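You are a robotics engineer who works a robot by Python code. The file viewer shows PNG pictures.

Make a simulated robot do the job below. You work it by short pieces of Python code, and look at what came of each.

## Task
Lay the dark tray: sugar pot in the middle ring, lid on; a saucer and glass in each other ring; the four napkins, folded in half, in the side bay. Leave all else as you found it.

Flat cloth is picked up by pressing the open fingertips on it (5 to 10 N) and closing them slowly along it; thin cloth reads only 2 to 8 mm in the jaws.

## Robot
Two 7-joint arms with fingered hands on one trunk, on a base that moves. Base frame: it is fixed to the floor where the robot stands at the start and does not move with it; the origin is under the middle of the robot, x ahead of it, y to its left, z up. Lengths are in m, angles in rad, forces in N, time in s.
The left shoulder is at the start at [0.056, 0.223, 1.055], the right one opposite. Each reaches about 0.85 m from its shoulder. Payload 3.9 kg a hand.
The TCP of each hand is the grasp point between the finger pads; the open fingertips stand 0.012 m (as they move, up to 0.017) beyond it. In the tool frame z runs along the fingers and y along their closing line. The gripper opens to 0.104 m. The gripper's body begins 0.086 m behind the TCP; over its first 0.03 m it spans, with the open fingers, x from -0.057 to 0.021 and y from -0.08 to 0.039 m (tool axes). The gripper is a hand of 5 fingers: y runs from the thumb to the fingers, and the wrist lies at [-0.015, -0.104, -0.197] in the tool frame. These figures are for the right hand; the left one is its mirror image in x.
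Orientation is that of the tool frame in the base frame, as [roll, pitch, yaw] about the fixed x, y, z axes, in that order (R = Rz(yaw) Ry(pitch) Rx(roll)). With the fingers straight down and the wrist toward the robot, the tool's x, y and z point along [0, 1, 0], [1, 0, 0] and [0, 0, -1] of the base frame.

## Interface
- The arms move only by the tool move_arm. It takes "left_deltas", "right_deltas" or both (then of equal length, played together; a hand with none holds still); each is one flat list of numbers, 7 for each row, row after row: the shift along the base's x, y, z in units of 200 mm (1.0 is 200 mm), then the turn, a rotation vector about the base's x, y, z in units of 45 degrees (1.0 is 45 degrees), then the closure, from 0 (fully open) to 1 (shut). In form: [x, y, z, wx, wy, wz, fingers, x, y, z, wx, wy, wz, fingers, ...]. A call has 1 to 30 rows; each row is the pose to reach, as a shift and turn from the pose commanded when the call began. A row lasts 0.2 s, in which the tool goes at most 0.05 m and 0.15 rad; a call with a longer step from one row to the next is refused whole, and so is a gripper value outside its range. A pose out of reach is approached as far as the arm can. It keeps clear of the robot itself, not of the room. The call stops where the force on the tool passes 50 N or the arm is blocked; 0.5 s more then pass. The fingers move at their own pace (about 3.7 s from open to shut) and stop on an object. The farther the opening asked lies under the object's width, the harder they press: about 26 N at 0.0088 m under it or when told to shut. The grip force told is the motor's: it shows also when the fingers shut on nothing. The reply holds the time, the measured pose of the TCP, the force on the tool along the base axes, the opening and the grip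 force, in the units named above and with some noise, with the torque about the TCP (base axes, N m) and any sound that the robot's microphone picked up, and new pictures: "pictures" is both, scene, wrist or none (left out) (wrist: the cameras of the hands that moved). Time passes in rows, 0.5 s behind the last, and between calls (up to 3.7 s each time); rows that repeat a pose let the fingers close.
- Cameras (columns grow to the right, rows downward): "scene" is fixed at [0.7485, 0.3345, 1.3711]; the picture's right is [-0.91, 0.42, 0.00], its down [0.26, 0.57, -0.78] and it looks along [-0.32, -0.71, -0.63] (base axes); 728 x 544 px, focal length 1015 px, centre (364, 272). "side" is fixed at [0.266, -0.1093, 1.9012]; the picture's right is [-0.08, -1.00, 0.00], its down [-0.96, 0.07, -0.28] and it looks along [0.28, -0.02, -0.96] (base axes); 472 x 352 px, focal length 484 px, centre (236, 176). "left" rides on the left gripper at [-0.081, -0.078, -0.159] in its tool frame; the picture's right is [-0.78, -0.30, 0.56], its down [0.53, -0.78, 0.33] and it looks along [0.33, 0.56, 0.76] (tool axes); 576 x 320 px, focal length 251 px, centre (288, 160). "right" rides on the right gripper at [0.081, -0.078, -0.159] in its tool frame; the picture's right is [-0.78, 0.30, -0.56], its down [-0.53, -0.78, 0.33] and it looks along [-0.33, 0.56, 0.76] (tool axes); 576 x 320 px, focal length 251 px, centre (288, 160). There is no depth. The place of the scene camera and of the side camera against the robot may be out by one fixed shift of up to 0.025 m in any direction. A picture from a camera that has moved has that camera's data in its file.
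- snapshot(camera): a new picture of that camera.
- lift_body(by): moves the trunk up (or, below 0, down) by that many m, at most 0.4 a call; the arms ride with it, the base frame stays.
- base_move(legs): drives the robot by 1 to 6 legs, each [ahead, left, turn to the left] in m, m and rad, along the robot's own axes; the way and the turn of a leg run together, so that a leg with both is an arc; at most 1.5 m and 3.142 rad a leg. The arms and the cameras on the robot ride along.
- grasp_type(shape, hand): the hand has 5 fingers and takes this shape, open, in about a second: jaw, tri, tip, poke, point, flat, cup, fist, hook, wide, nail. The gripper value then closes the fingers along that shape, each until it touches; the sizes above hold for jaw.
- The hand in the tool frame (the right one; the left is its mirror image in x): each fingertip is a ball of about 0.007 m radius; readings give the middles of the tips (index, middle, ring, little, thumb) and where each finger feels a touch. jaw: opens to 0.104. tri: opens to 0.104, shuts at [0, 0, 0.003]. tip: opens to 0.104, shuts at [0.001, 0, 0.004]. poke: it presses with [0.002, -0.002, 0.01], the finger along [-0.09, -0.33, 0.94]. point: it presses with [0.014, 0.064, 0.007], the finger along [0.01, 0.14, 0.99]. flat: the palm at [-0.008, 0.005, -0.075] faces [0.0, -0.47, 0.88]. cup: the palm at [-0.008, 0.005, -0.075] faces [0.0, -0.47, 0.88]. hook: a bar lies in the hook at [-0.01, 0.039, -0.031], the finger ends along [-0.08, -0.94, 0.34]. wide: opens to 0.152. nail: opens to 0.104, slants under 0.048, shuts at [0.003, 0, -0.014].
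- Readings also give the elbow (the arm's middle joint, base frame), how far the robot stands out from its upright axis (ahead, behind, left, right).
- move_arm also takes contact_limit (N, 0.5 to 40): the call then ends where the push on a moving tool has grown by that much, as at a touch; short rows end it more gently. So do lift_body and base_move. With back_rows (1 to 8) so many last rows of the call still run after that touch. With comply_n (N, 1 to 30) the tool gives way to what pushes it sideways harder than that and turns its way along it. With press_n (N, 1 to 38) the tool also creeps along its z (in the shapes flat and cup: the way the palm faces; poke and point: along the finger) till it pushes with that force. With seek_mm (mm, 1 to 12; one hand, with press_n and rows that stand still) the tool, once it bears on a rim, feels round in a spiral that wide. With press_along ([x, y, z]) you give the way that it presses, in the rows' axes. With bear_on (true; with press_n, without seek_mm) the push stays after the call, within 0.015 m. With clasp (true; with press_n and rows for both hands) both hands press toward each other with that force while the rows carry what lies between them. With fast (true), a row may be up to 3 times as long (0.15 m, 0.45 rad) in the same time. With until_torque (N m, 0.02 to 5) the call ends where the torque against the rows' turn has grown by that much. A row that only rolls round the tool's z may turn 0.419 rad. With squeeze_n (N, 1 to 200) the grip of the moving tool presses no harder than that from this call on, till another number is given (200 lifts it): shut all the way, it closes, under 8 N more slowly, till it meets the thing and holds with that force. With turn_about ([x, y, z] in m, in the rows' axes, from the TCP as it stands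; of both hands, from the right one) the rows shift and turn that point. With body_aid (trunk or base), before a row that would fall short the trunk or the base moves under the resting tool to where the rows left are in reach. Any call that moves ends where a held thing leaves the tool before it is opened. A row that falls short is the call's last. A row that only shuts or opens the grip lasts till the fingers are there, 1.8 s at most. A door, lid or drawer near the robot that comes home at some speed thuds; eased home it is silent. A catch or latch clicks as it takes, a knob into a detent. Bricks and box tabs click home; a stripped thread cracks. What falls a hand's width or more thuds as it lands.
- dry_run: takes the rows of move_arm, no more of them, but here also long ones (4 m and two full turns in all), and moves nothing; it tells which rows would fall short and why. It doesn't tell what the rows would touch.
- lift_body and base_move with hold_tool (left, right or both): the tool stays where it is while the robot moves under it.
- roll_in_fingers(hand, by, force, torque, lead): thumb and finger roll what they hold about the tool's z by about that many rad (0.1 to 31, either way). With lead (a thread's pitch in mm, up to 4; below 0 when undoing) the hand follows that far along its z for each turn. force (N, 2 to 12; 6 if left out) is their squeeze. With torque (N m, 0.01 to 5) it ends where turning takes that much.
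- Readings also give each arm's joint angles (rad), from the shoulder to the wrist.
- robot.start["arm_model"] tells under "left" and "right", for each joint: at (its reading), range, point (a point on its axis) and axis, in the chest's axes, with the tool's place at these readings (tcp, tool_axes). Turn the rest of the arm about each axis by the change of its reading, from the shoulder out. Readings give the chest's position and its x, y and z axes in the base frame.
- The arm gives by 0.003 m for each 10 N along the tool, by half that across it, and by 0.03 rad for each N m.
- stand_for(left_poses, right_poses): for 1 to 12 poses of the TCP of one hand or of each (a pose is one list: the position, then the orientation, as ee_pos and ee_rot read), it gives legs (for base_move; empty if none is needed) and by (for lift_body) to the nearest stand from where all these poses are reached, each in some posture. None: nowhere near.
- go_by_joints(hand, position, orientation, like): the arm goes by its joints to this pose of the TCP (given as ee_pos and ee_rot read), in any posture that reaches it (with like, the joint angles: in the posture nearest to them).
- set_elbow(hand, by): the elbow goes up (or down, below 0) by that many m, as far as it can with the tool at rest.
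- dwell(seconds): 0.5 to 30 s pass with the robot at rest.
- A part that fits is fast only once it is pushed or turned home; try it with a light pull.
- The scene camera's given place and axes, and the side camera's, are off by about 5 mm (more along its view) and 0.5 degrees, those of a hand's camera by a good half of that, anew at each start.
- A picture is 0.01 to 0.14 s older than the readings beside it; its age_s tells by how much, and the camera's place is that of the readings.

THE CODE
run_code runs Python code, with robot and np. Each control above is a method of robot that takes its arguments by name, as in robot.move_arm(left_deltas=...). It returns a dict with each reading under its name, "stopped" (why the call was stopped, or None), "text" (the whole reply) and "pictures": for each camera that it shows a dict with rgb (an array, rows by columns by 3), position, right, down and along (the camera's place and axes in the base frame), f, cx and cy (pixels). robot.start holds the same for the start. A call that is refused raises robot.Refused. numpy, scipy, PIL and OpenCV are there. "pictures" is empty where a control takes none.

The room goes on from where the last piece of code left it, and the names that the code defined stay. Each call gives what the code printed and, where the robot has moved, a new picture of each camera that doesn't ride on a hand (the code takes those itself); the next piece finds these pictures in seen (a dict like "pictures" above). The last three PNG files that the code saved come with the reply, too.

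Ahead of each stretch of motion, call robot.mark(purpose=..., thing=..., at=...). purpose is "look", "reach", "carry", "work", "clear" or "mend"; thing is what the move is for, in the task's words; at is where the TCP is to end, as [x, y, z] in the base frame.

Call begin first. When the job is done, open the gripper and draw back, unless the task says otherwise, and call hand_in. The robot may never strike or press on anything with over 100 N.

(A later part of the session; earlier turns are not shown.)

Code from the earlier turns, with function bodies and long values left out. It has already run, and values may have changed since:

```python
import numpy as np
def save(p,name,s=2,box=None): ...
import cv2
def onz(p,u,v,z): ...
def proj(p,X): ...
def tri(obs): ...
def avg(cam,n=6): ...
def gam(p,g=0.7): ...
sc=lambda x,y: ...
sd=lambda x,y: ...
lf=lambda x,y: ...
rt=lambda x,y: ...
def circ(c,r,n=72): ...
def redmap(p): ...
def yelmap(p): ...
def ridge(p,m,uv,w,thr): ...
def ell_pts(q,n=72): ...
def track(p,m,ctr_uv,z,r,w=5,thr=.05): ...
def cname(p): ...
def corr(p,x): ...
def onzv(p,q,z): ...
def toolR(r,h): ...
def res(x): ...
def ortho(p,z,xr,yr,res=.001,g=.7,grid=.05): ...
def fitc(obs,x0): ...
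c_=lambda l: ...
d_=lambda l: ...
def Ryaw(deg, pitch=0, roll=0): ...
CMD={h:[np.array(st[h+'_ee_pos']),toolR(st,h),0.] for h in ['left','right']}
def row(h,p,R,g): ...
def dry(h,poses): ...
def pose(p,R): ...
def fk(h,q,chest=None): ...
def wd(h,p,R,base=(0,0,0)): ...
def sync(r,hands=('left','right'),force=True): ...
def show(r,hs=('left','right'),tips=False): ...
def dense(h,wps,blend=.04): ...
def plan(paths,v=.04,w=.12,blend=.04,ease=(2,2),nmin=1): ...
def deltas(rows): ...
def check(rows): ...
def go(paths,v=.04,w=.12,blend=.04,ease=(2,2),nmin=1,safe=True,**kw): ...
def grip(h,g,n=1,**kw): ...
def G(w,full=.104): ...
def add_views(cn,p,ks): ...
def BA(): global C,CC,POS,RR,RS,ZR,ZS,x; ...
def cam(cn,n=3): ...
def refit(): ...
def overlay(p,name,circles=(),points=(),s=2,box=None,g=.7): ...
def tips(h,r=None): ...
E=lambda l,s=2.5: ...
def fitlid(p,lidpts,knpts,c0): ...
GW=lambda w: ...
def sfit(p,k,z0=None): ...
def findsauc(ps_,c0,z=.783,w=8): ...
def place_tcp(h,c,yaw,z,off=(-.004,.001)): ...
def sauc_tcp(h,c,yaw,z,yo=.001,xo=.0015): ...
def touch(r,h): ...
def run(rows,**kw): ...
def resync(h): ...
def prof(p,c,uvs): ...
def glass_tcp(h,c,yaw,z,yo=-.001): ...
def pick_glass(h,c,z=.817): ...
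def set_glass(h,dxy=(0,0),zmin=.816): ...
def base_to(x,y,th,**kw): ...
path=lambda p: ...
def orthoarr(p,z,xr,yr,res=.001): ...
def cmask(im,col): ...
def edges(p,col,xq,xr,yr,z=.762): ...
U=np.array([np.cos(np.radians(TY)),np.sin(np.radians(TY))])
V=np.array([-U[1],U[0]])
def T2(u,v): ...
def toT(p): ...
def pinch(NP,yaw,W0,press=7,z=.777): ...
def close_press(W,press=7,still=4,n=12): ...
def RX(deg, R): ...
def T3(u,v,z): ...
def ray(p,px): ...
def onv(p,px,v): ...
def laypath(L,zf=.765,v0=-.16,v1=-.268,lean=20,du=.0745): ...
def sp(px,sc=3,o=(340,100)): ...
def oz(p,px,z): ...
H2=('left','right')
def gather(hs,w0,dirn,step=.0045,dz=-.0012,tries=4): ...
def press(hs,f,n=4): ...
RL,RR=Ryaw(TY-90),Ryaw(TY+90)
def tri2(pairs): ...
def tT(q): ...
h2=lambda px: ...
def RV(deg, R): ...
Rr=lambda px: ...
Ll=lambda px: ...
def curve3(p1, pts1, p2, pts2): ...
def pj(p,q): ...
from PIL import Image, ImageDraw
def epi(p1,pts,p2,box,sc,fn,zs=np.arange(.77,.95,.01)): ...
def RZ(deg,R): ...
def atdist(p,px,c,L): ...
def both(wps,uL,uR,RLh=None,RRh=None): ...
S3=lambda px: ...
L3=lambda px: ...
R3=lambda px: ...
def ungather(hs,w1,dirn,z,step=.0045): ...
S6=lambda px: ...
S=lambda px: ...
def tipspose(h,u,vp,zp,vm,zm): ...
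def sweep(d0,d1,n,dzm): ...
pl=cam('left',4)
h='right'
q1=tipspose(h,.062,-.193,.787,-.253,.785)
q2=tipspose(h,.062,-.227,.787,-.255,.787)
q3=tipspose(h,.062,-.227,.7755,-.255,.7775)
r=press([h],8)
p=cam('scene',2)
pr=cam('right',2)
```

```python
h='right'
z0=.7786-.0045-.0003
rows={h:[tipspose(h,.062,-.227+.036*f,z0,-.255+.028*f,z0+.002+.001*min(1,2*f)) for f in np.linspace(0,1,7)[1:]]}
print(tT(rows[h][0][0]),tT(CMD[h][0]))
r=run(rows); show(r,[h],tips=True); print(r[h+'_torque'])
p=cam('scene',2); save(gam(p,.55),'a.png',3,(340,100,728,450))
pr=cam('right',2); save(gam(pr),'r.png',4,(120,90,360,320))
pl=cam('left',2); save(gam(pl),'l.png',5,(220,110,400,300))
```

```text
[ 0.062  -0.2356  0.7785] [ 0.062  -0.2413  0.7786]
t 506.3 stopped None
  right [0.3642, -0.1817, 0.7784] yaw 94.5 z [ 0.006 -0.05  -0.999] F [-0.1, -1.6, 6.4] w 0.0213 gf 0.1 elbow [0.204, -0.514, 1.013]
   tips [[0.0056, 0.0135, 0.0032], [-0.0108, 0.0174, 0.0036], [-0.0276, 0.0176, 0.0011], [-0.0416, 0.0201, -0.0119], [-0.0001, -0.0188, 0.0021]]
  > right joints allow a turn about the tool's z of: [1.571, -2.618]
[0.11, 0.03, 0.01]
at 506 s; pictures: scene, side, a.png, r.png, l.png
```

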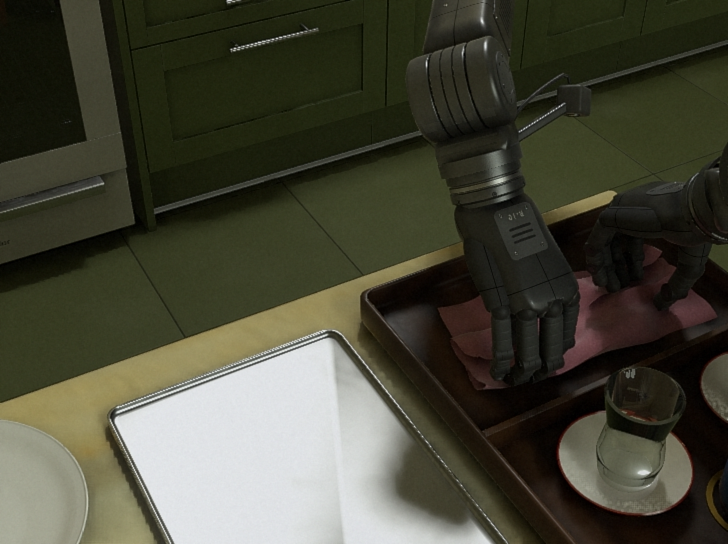

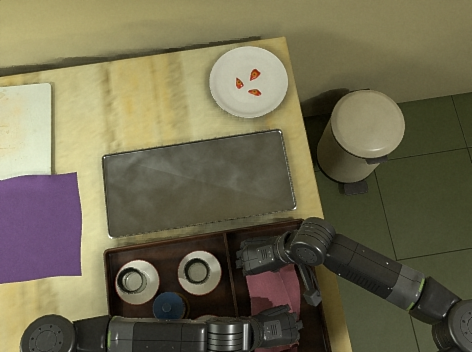

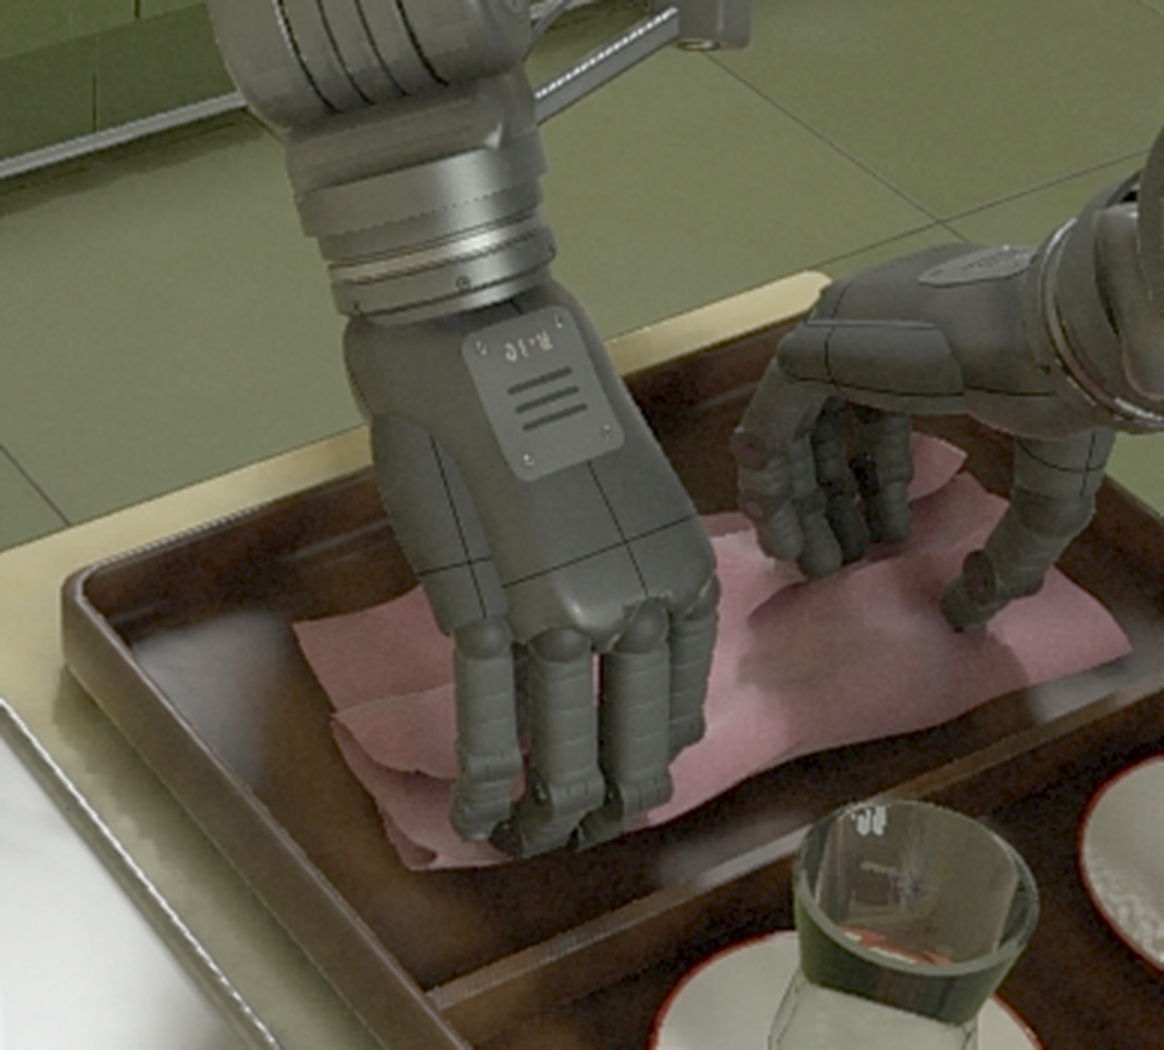

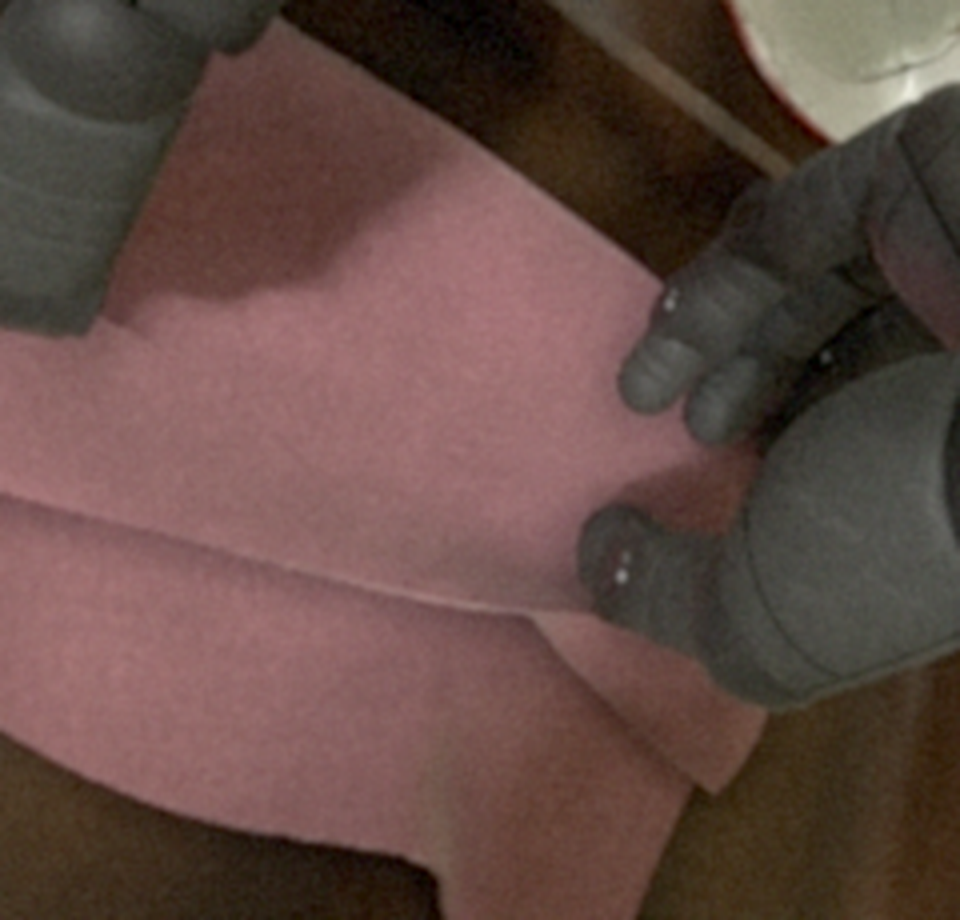

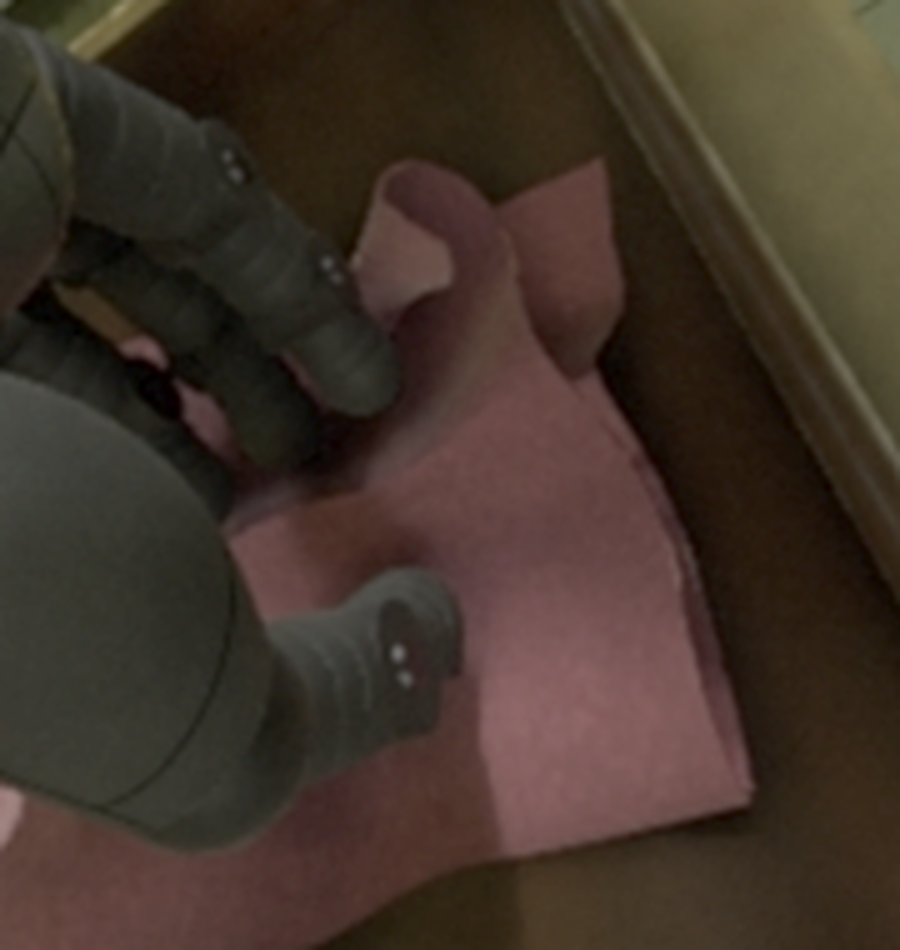

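```python
fs=np.linspace(0,1,8)[1:]
rows={'right':[tipspose('right',.062,-.191,z0,-.227-.032*f,z0+.0024) for f in fs],
      'left':[tipspose('left',-.085,-.190,.7737-.0005,-.257-.020*f,.7737+.0012) for f in fs]}
r=run(rows); show(r,tips=True); print([r[h+'_torque'] for h in H2])
p=cam('scene',2); save(gam(p,.55),'a.png',3,(340,100,728,450))
pr=cam('right',2); save(gam(pr),'r.png',4,(120,90,360,320))
pl=cam('left',2); save(gam(pl),'l.png',5,(220,110,400,300))
```

```text
t 508.4 stopped None
  left [0.2186, -0.2163, 0.7778] yaw -85.4 z [ 0.001 -0.039 -0.999] F [0.0, -0.9, 2.0] w 0.0764 gf 0.1 elbow [0.237, 0.201, 0.979]
   tips [[-0.0064, 0.0435, 0.0038], [0.0109, 0.0438, 0.0035], [0.0274, 0.0452, 0.0005], [0.0416, 0.0416, -0.0125], [0.0, -0.054, 0.0005]]
  right [0.365, -0.1963, 0.7785] yaw 94.6 z [ 0.003 -0.012 -1.   ] F [-0.5, 0.3, 7.5] w 0.057 gf 13.2 elbow [0.192, -0.526, 1.01]
   tips [[0.006, 0.04, 0.0042], [-0.0104, 0.0367, 0.0033], [-0.0276, 0.034, 0.0], [-0.0428, 0.0352, -0.0129], [-0.0004, -0.0329, 0.0032]]
  > left joints allow a turn about the tool's z of: [2.094, -2.269]
  > right joints allow a turn about the tool's z of: [1.745, -2.443]
[[0.15, -0.02, 0.01], [0.32, -0.05, -0.02]]
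at 510 s; pictures: scene, side, a.png, r.png, l.png
```

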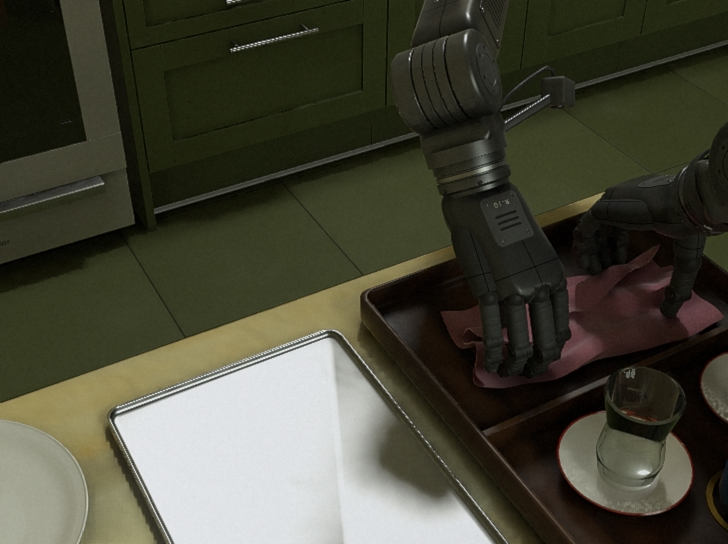

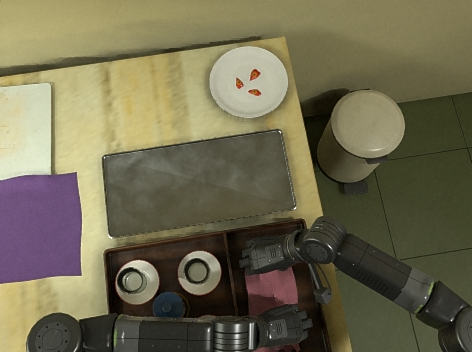

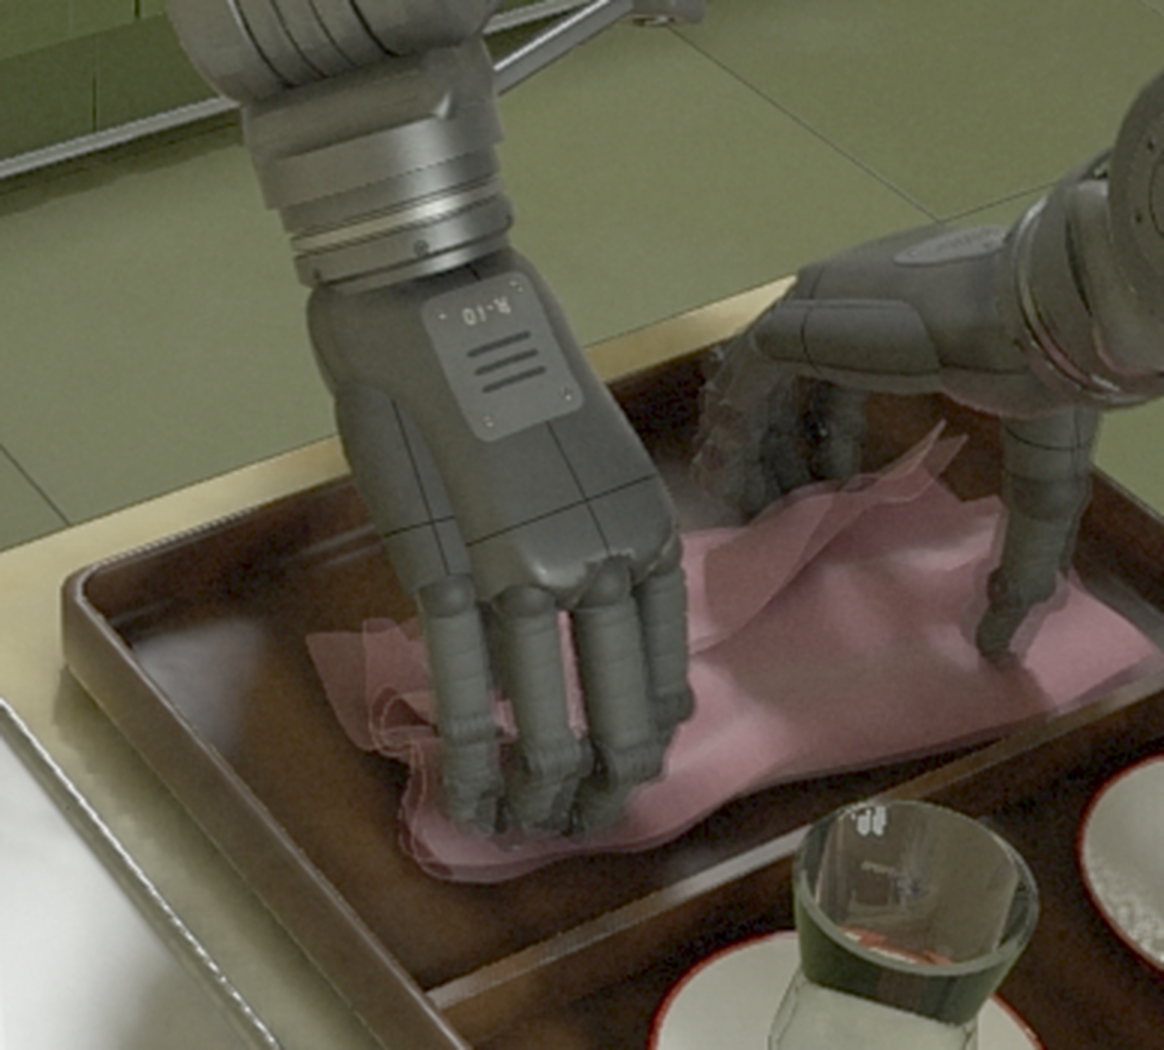

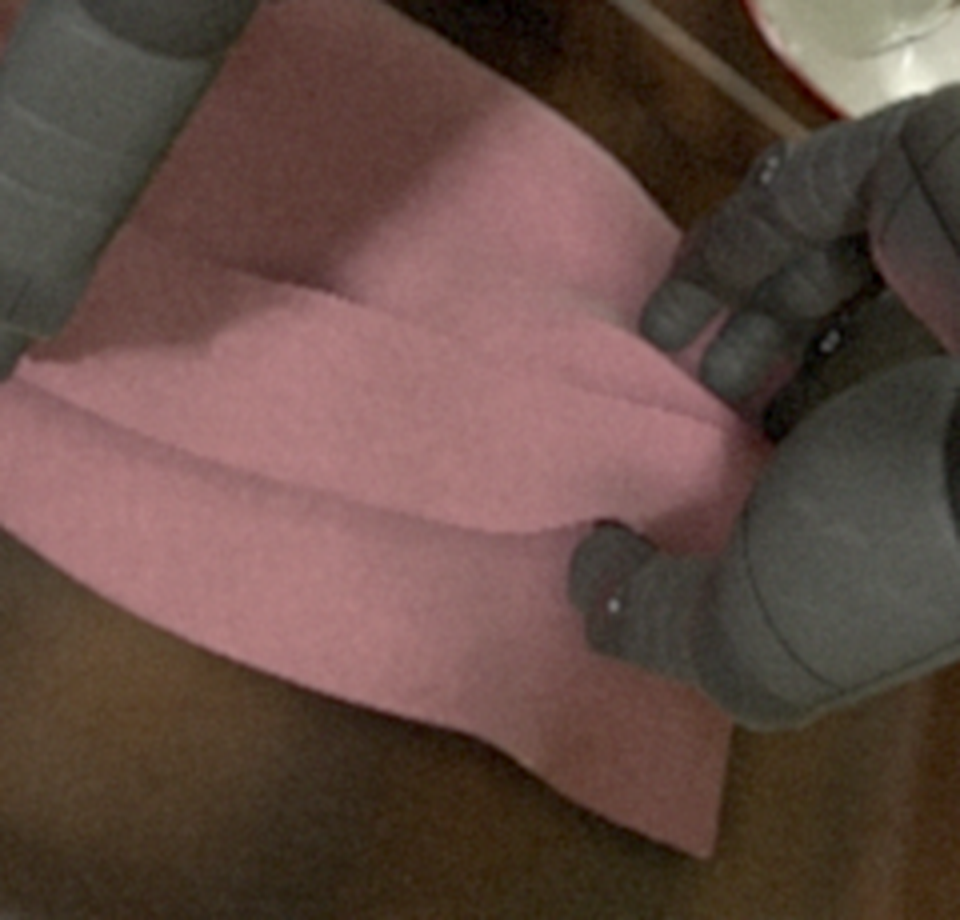

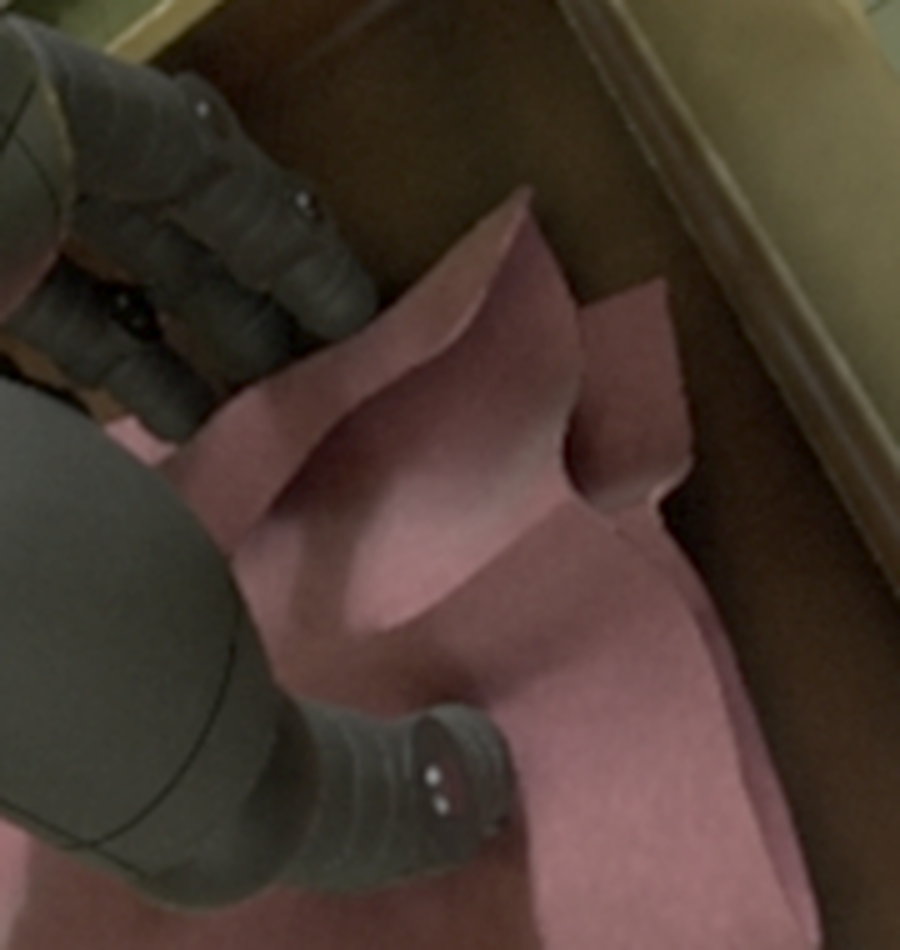

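```python
p=cam('scene',3); save(gam(p,.55),'a.png',3,(340,100,728,450))
pr=cam('right',3); save(gam(pr),'r.png',4,(120,90,360,320))
pl=cam('left',3); save(gam(pl),'l.png',4,(160,100,400,320))
```

```text
at 510 s; pictures: a.png, r.png, l.png
```

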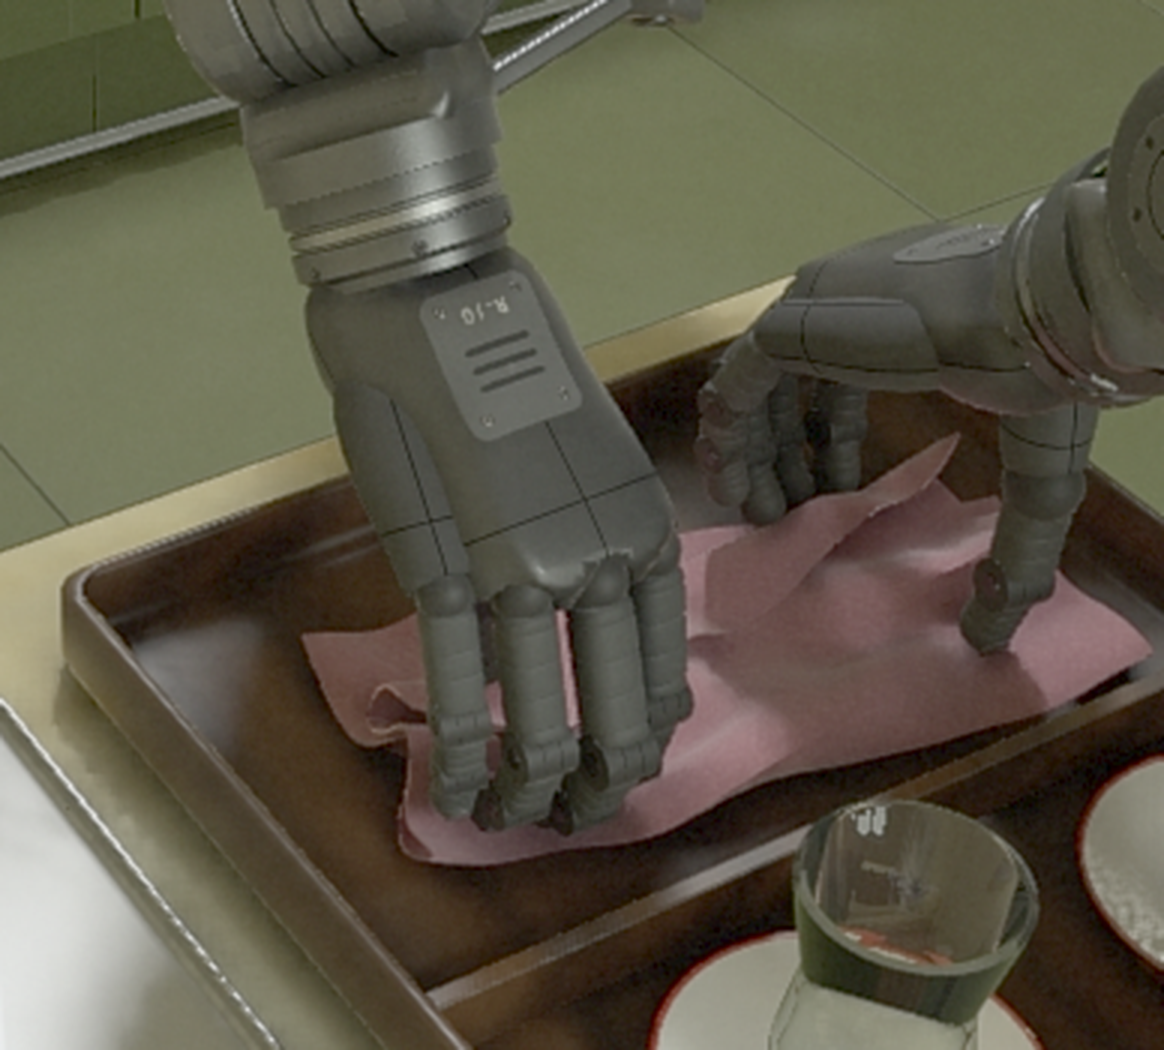

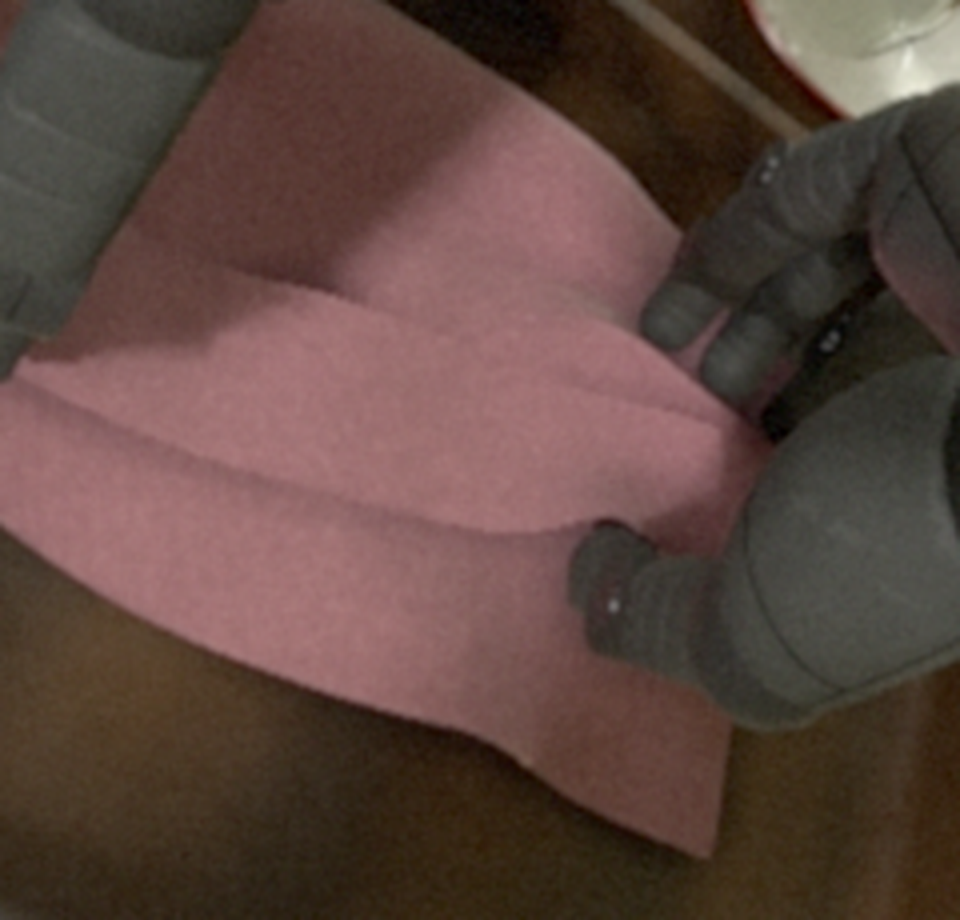

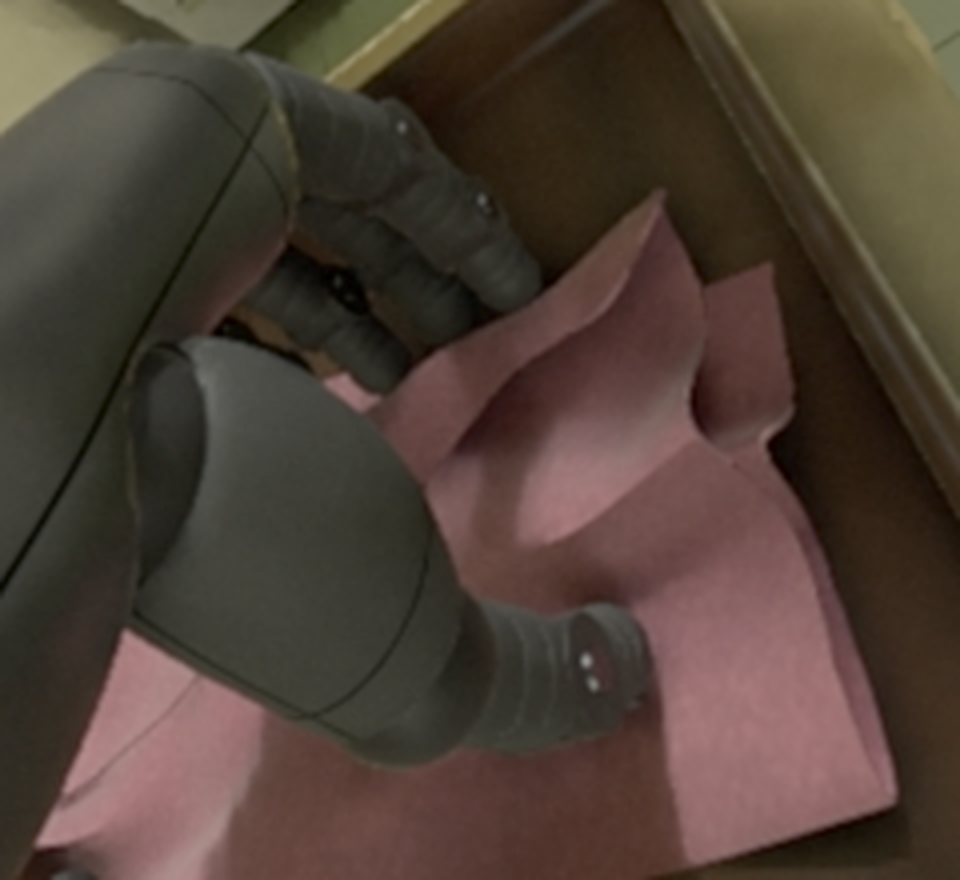

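```python
S=[S3((x,y)) if False else (340+x/3,100+y/3) for x,y in [(958,435),(945,462),(930,485),(900,497),(875,510),(850,533),(830,555),(790,600),(755,622),(720,635),(690,635)]]
Lp=[(160+x/4,100+y/4) for x,y in [(661,192),(640,240),(620,285),(590,320),(550,348),(510,380),(485,412),(460,445),(425,490)]]
print(tri2([(p,S[0]),(pl,Lp[0])]))
def raydist(pa,a,pb,b):
    da,db=ray(pa,a),ray(pb,b); 
    if isinstance(da,tuple): da,db=da[-1],db[-1]
    A=np.c_[da,-db]; t=np.linalg.lstsq(A,pb['position']-pa['position'],rcond=None)[0]
    x=pa['position']+t[0]*da; y=pb['position']+t[1]*db
    return (x+y)/2,np.linalg.norm(x-y)
Sd=np.array([np.array(S[i])+(np.array(S[i+1])-S[i])*f for i in range(len(S)-1) for f in np.linspace(0,1,10)])
for q in Lp:
    c=[raydist(p,s,pl,q) for s in Sd]; k=int(np.argmin([x[1] for x in c])); print(tT(c[k][0]),round(c[k][1],4))
```

```text
(array([ 0.17583993, -0.2441271 ,  0.78592918]), array([0.0005, 0.0005]))
[-0.1298 -0.2582  0.7838] 0.0001
[-0.1219 -0.2533  0.7816] 0.0001
[-0.103  -0.2703  0.7452] 0.0
[-0.0939 -0.2654  0.7472] 0.0
[-0.0883 -0.2566  0.7607] 0.0001
[-0.0819 -0.2493  0.7704] 0.0001
[-0.074  -0.2462  0.77  ] 0.0001
[-0.0453 -0.2617  0.7355] 0.0
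[-0.0414 -0.2487  0.7493] 0.0
at 510 s; pictures: none, as the robot has not moved
```

```python
robot.mark(purpose='mend',thing='pink napkin',at=[float(x) for x in T3(.062,-.215,.82)])
P={}
for h in H2:
    q,R,g=CMD[h]; R0=RL if h=='left' else RR
    d=-np.r_[V[:2],0]*.021
    P[h]=[(q+d*f,R,g) for f in (.15,.4,.7,1)]
r=run(P); show(r)
P={}
for h,u in (('left',-.08),('right',.062)):
    q,R,g=CMD[h]; R0=RL if h=='left' else RR
    P[h]=[(q+[0,0,.035],R,g),(T3(u,-.215,.825),R0,G(.028))]
r=go(P,v=.025,ease=(1,2),blend=.01); show(r)
p=cam('scene',3); save(gam(p,.55),'a.png',3,(340,100,728,450))
pr=cam('right',3); save(gam(pr),'r.png',2)
pl=cam('left',3); save(gam(pl),'l.png',2)
```

```text
t 511.0 stopped None
  left [0.2202, -0.2365, 0.7788] yaw -85.3 z [ 0.001 -0.035 -0.999] F [-0.6, 1.1, 4.7] w 0.06 gf 0.5 elbow [0.24, 0.179, 0.979]
  right [0.3665, -0.216, 0.7784] yaw 94.5 z [ 0.001 -0.013 -1.   ] F [-0.2, 1.5, 6.8] w 0.041 gf 0.8 elbow [0.183, -0.536, 1.009]
  > left joints allow a turn about the tool's z of: [1.92, -1.92]
  > right joints allow a turn about the tool's z of: [1.745, -2.443]
t 513.6 stopped None
  left [0.2222, -0.1974, 0.8245] yaw -85.3 z [ 0.003 -0.008 -1.   ] F [-0.2, -0.5, -0.9] w 0.0281 gf 0.1 elbow [0.24, 0.213, 1.012]
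  right [0.364, -0.187, 0.8213] yaw 94.6 z [-0.003 -0.002 -1.   ] F [-0.1, 0.4, -0.7] w 0.0266 gf 0.0 elbow [0.196, -0.525, 1.026]
  > left joints allow a turn about the tool's z of: [2.443, -2.443]
  > right joints allow a turn about the tool's z of: [1.745, -2.618]
at 514 s; pictures: scene, side, a.png, r.png, l.png
```

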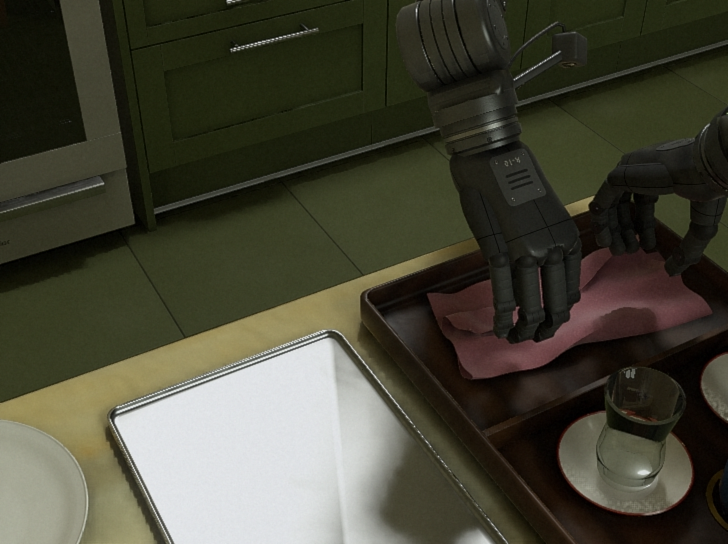

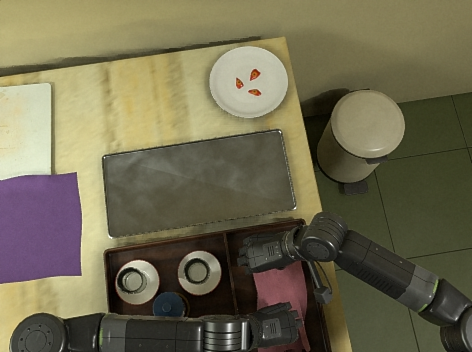

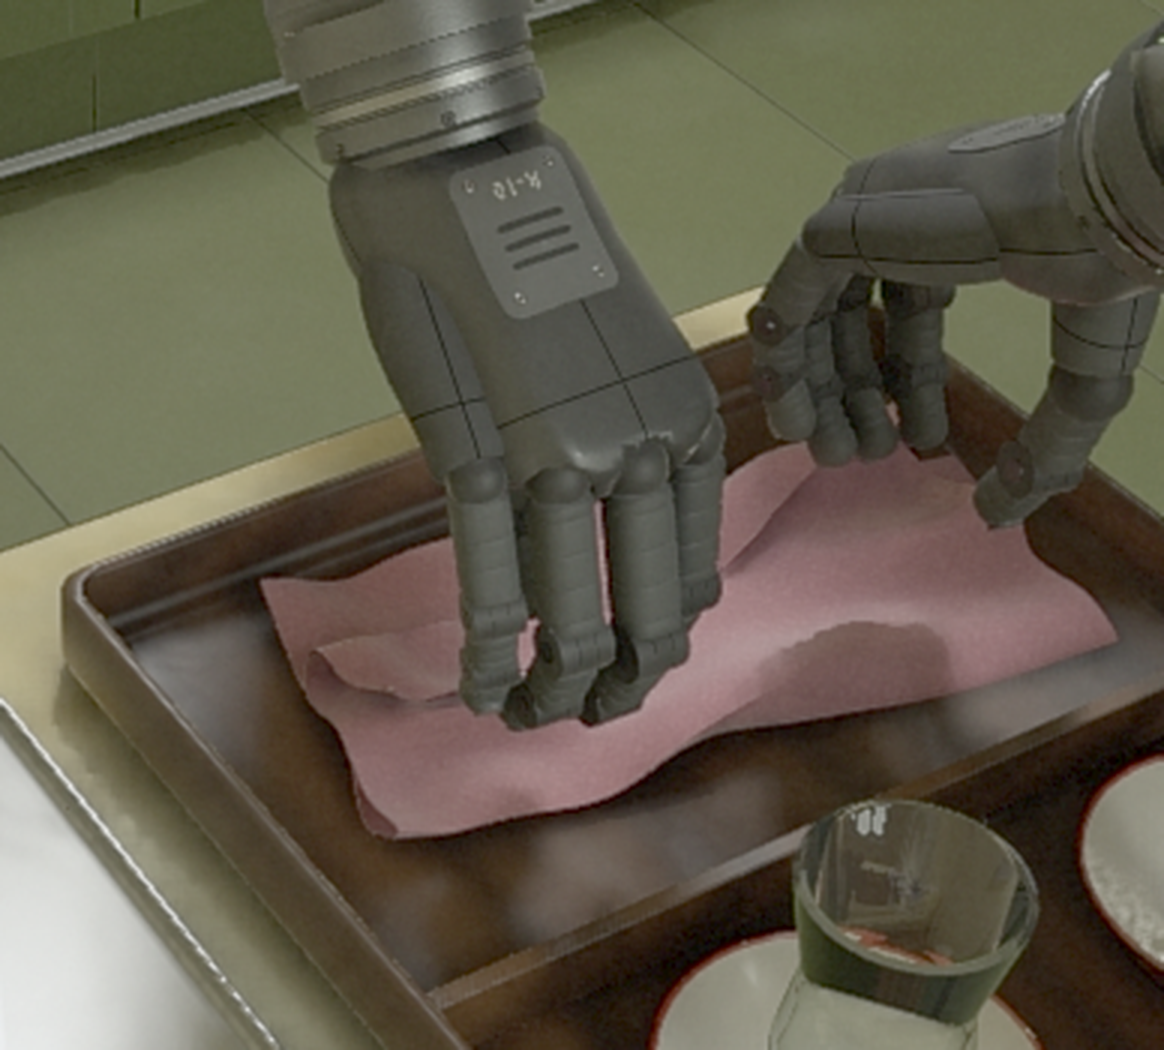

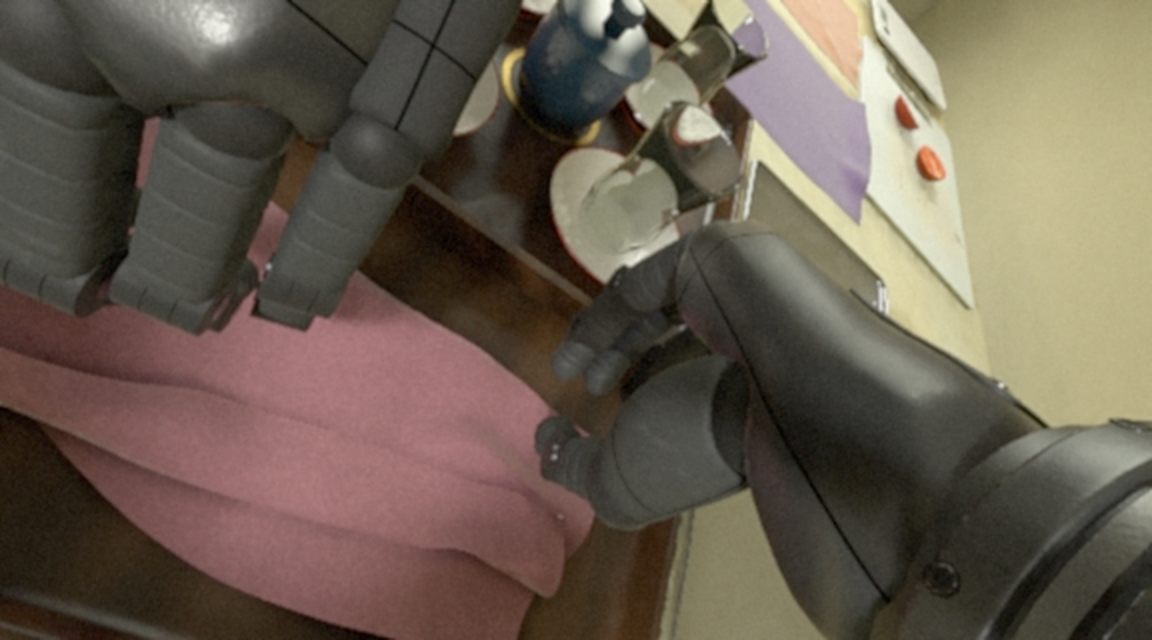

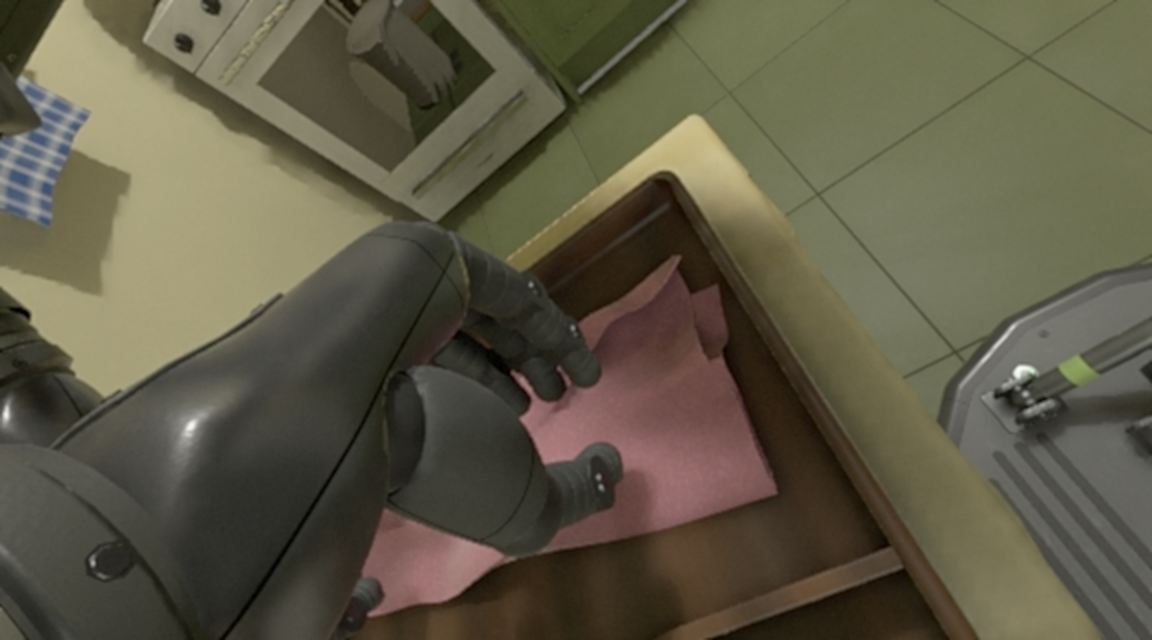

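```python
def tortho(p,z,ur=(-.16,.16),vr=(-.335,-.13),res=.0005,g=.6):
    us=np.arange(ur[1],ur[0],-res); vs=np.arange(vr[1],vr[0],-res)
    A,B=np.meshgrid(us,vs,indexing='ij'); o=T3(0,0,z)
    W=o+A[...,None]*np.r_[U[:2],0]+B[...,None]*np.r_[V[:2],0]
    uv=proj(p,W); w=(W-p['position'])@p['along']; uv[w<=0]=-10
    im=Image.fromarray(cv2.remap(gam(p,g)['rgb'],np.float32(uv[...,0]-.5),np.float32(uv[...,1]-.5),cv2.INTER_CUBIC)); d=ImageDraw.Draw(im)
    for gu in np.arange(np.ceil(ur[0]/.05),ur[1]/.05)*.05:
        d.text((2,(ur[1]-gu)/res-5),'%.2f'%gu,fill='cyan')
        for gv in np.arange(np.ceil(vr[0]/.025),vr[1]/.025)*.025:
            a,b=(vr[1]-gv)/res,(ur[1]-gu)/res; d.line([a-2,b,a+2,b],fill='cyan'); d.line([a,b-2,a,b+2],fill='cyan')
    for gv in np.arange(np.ceil(vr[0]/.05),vr[1]/.05)*.05: d.text(((vr[1]-gv)/res-14,2),'%.2f'%gv,fill='cyan')
    return im
def hcat(ims,name):
    o=Image.new('RGB',(sum(i.width for i in ims),max(i.height for i in ims))); x=0
    for i in ims: o.paste(i,(x,0)); x+=i.width
    o.save(name)
hcat([tortho(q,.771) for q in (p,pl,pr)],'o.png')
```

```text
at 514 s; pictures: o.png
```

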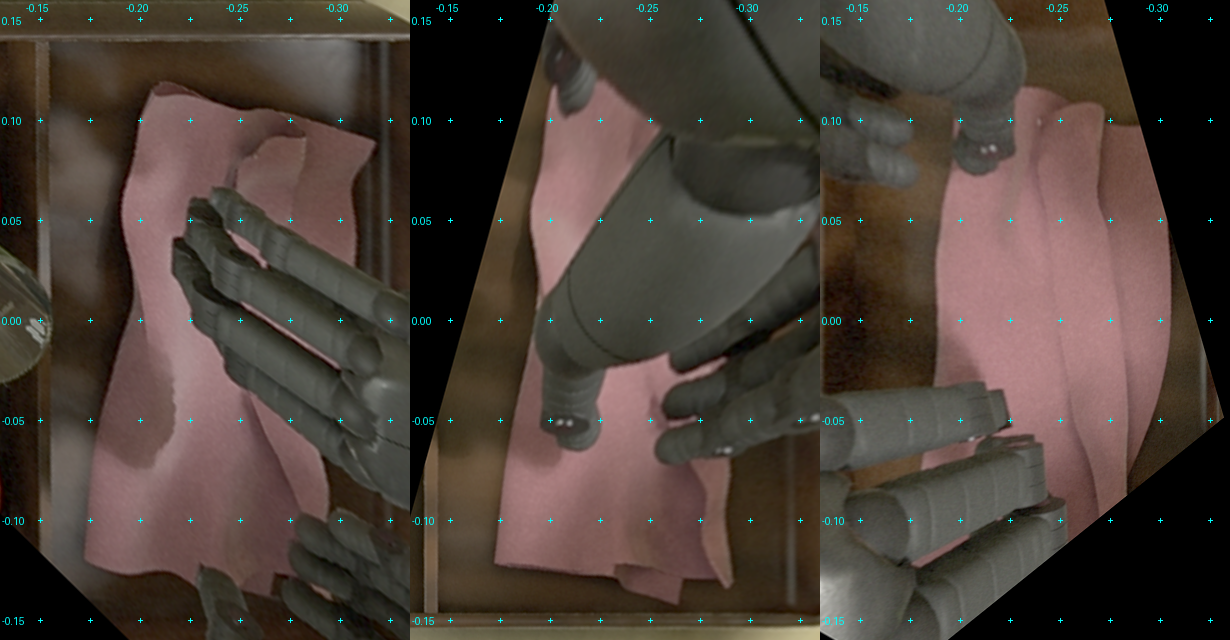

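```python
resync('left'); resync('right')
uF={'left':-.073,'right':.070}; vP={'left':-.170,'right':-.187}
P={}
for h in H2:
    q=tipspose(h,uF[h],vP[h],.7745,vP[h]-.041,.7765)
    P[h]=[(q[0]+[0,0,.018],q[1],q[2]),q]
robot.mark(purpose='mend',thing='pink napkin',at=[float(x) for x in P['right'][-1][0]])
r=go(P,v=.02,ease=(1,3),blend=.01)
r=press(H2,4); show(r,tips=True); print([r[h+'_torque'] for h in H2])
r=gather(H2,.0265,V); show(r,tips=True)
p=cam('scene',3); save(gam(p,.55),'a.png',3,(340,100,728,450))
pr=cam('right',3); save(gam(pr),'r.png',4,(120,90,360,320))
pl=cam('left',3); save(gam(pl),'l.png',4,(160,100,400,320))
```

```text
press None [([0.2277, -0.173, 0.7798], [-0.5, 0.9, 4.0]), ([0.3715, -0.1782, 0.7784], [-0.8, -0.5, 5.2])]
t 516.5 stopped None
  left [0.2277, -0.173, 0.7798] yaw -85.2 z [ 0.001 -0.072 -0.997] F [-0.5, 0.9, 4.0] w 0.0277 gf 0.1 elbow [0.222, 0.25, 0.975]
   tips [[-0.0058, 0.0213, 0.0043], [0.0115, 0.0216, 0.0041], [0.027, 0.0206, -0.0006], [0.0423, 0.0234, -0.0122], [-0.0005, -0.0217, 0.002]]
  right [0.3715, -0.1782, 0.7784] yaw 94.5 z [ 0.004 -0.015 -1.   ] F [-0.8, -0.5, 5.2] w 0.0255 gf 0.0 elbow [0.204, -0.513, 1.011]
   tips [[0.0055, 0.0199, 0.0039], [-0.0105, 0.0209, 0.0043], [-0.0288, 0.0215, 0.0003], [-0.043, 0.0231, -0.0124], [0.0002, -0.0205, 0.0029]]
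  > left_mean force: [-0.47, 0.76, 3.74]
  > left_touch: [-, -, -, -, [-0.0045, -0.0251, 0.0118]]
  > right_mean force: [-0.38, -0.07, 3.76]
  > right_touch: [[0.0101, 0.0212, 0.0123], -, -, -, -]
  > left joints allow a turn about the tool's z of: [3.142, -2.618]
  > right joints allow a turn about the tool's z of: [2.094, -2.443]
[[0.13, -0.01, 0.02], [-0.12, -0.04, -0.03]]
gather None [(0.0053, -0.5), (0.0072, 4.2)]
t 519.2 stopped None
  left [0.2273, -0.162, 0.778] yaw -85.2 z [ 0.001 -0.076 -0.997] F [-0.3, -0.6, -0.5] w 0.0053 gf 26.1 elbow [0.218, 0.261, 0.975]
   tips [[-0.0091, 0.0096, 0.0033], [0.0108, 0.0054, 0.0007], [0.0272, 0.0057, 0.0003], [0.0417, 0.0071, -0.0119], [-0.0012, 0.0053, -0.0035]]
  right [0.3716, -0.1676, 0.778] yaw 94.5 z [ 0.006 -0.012 -1.   ] F [1.5, -0.2, 4.2] w 0.0072 gf 25.8 elbow [0.209, -0.507, 1.009]
   tips [[0.0061, 0.013, 0.0044], [-0.0119, 0.0104, 0.0025], [-0.028, 0.0069, 0.0011], [-0.0431, 0.0096, -0.0126], [0.0012, 0.0013, -0.0018]]
  > left_mean force: [-0.22, -0.7, -0.53]
  > right_mean force: [0.11, -0.49, 4.09]
  > right_touch: [[0.0099, 0.013, 0.0117], -, -, -, -]
  > left joints allow a turn about the tool's z of: [3.142, -2.618]
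  > right joints allow a turn about the tool's z of: [2.094, -2.443]
at 519 s; pictures: scene, side, a.png, r.png, l.png
```

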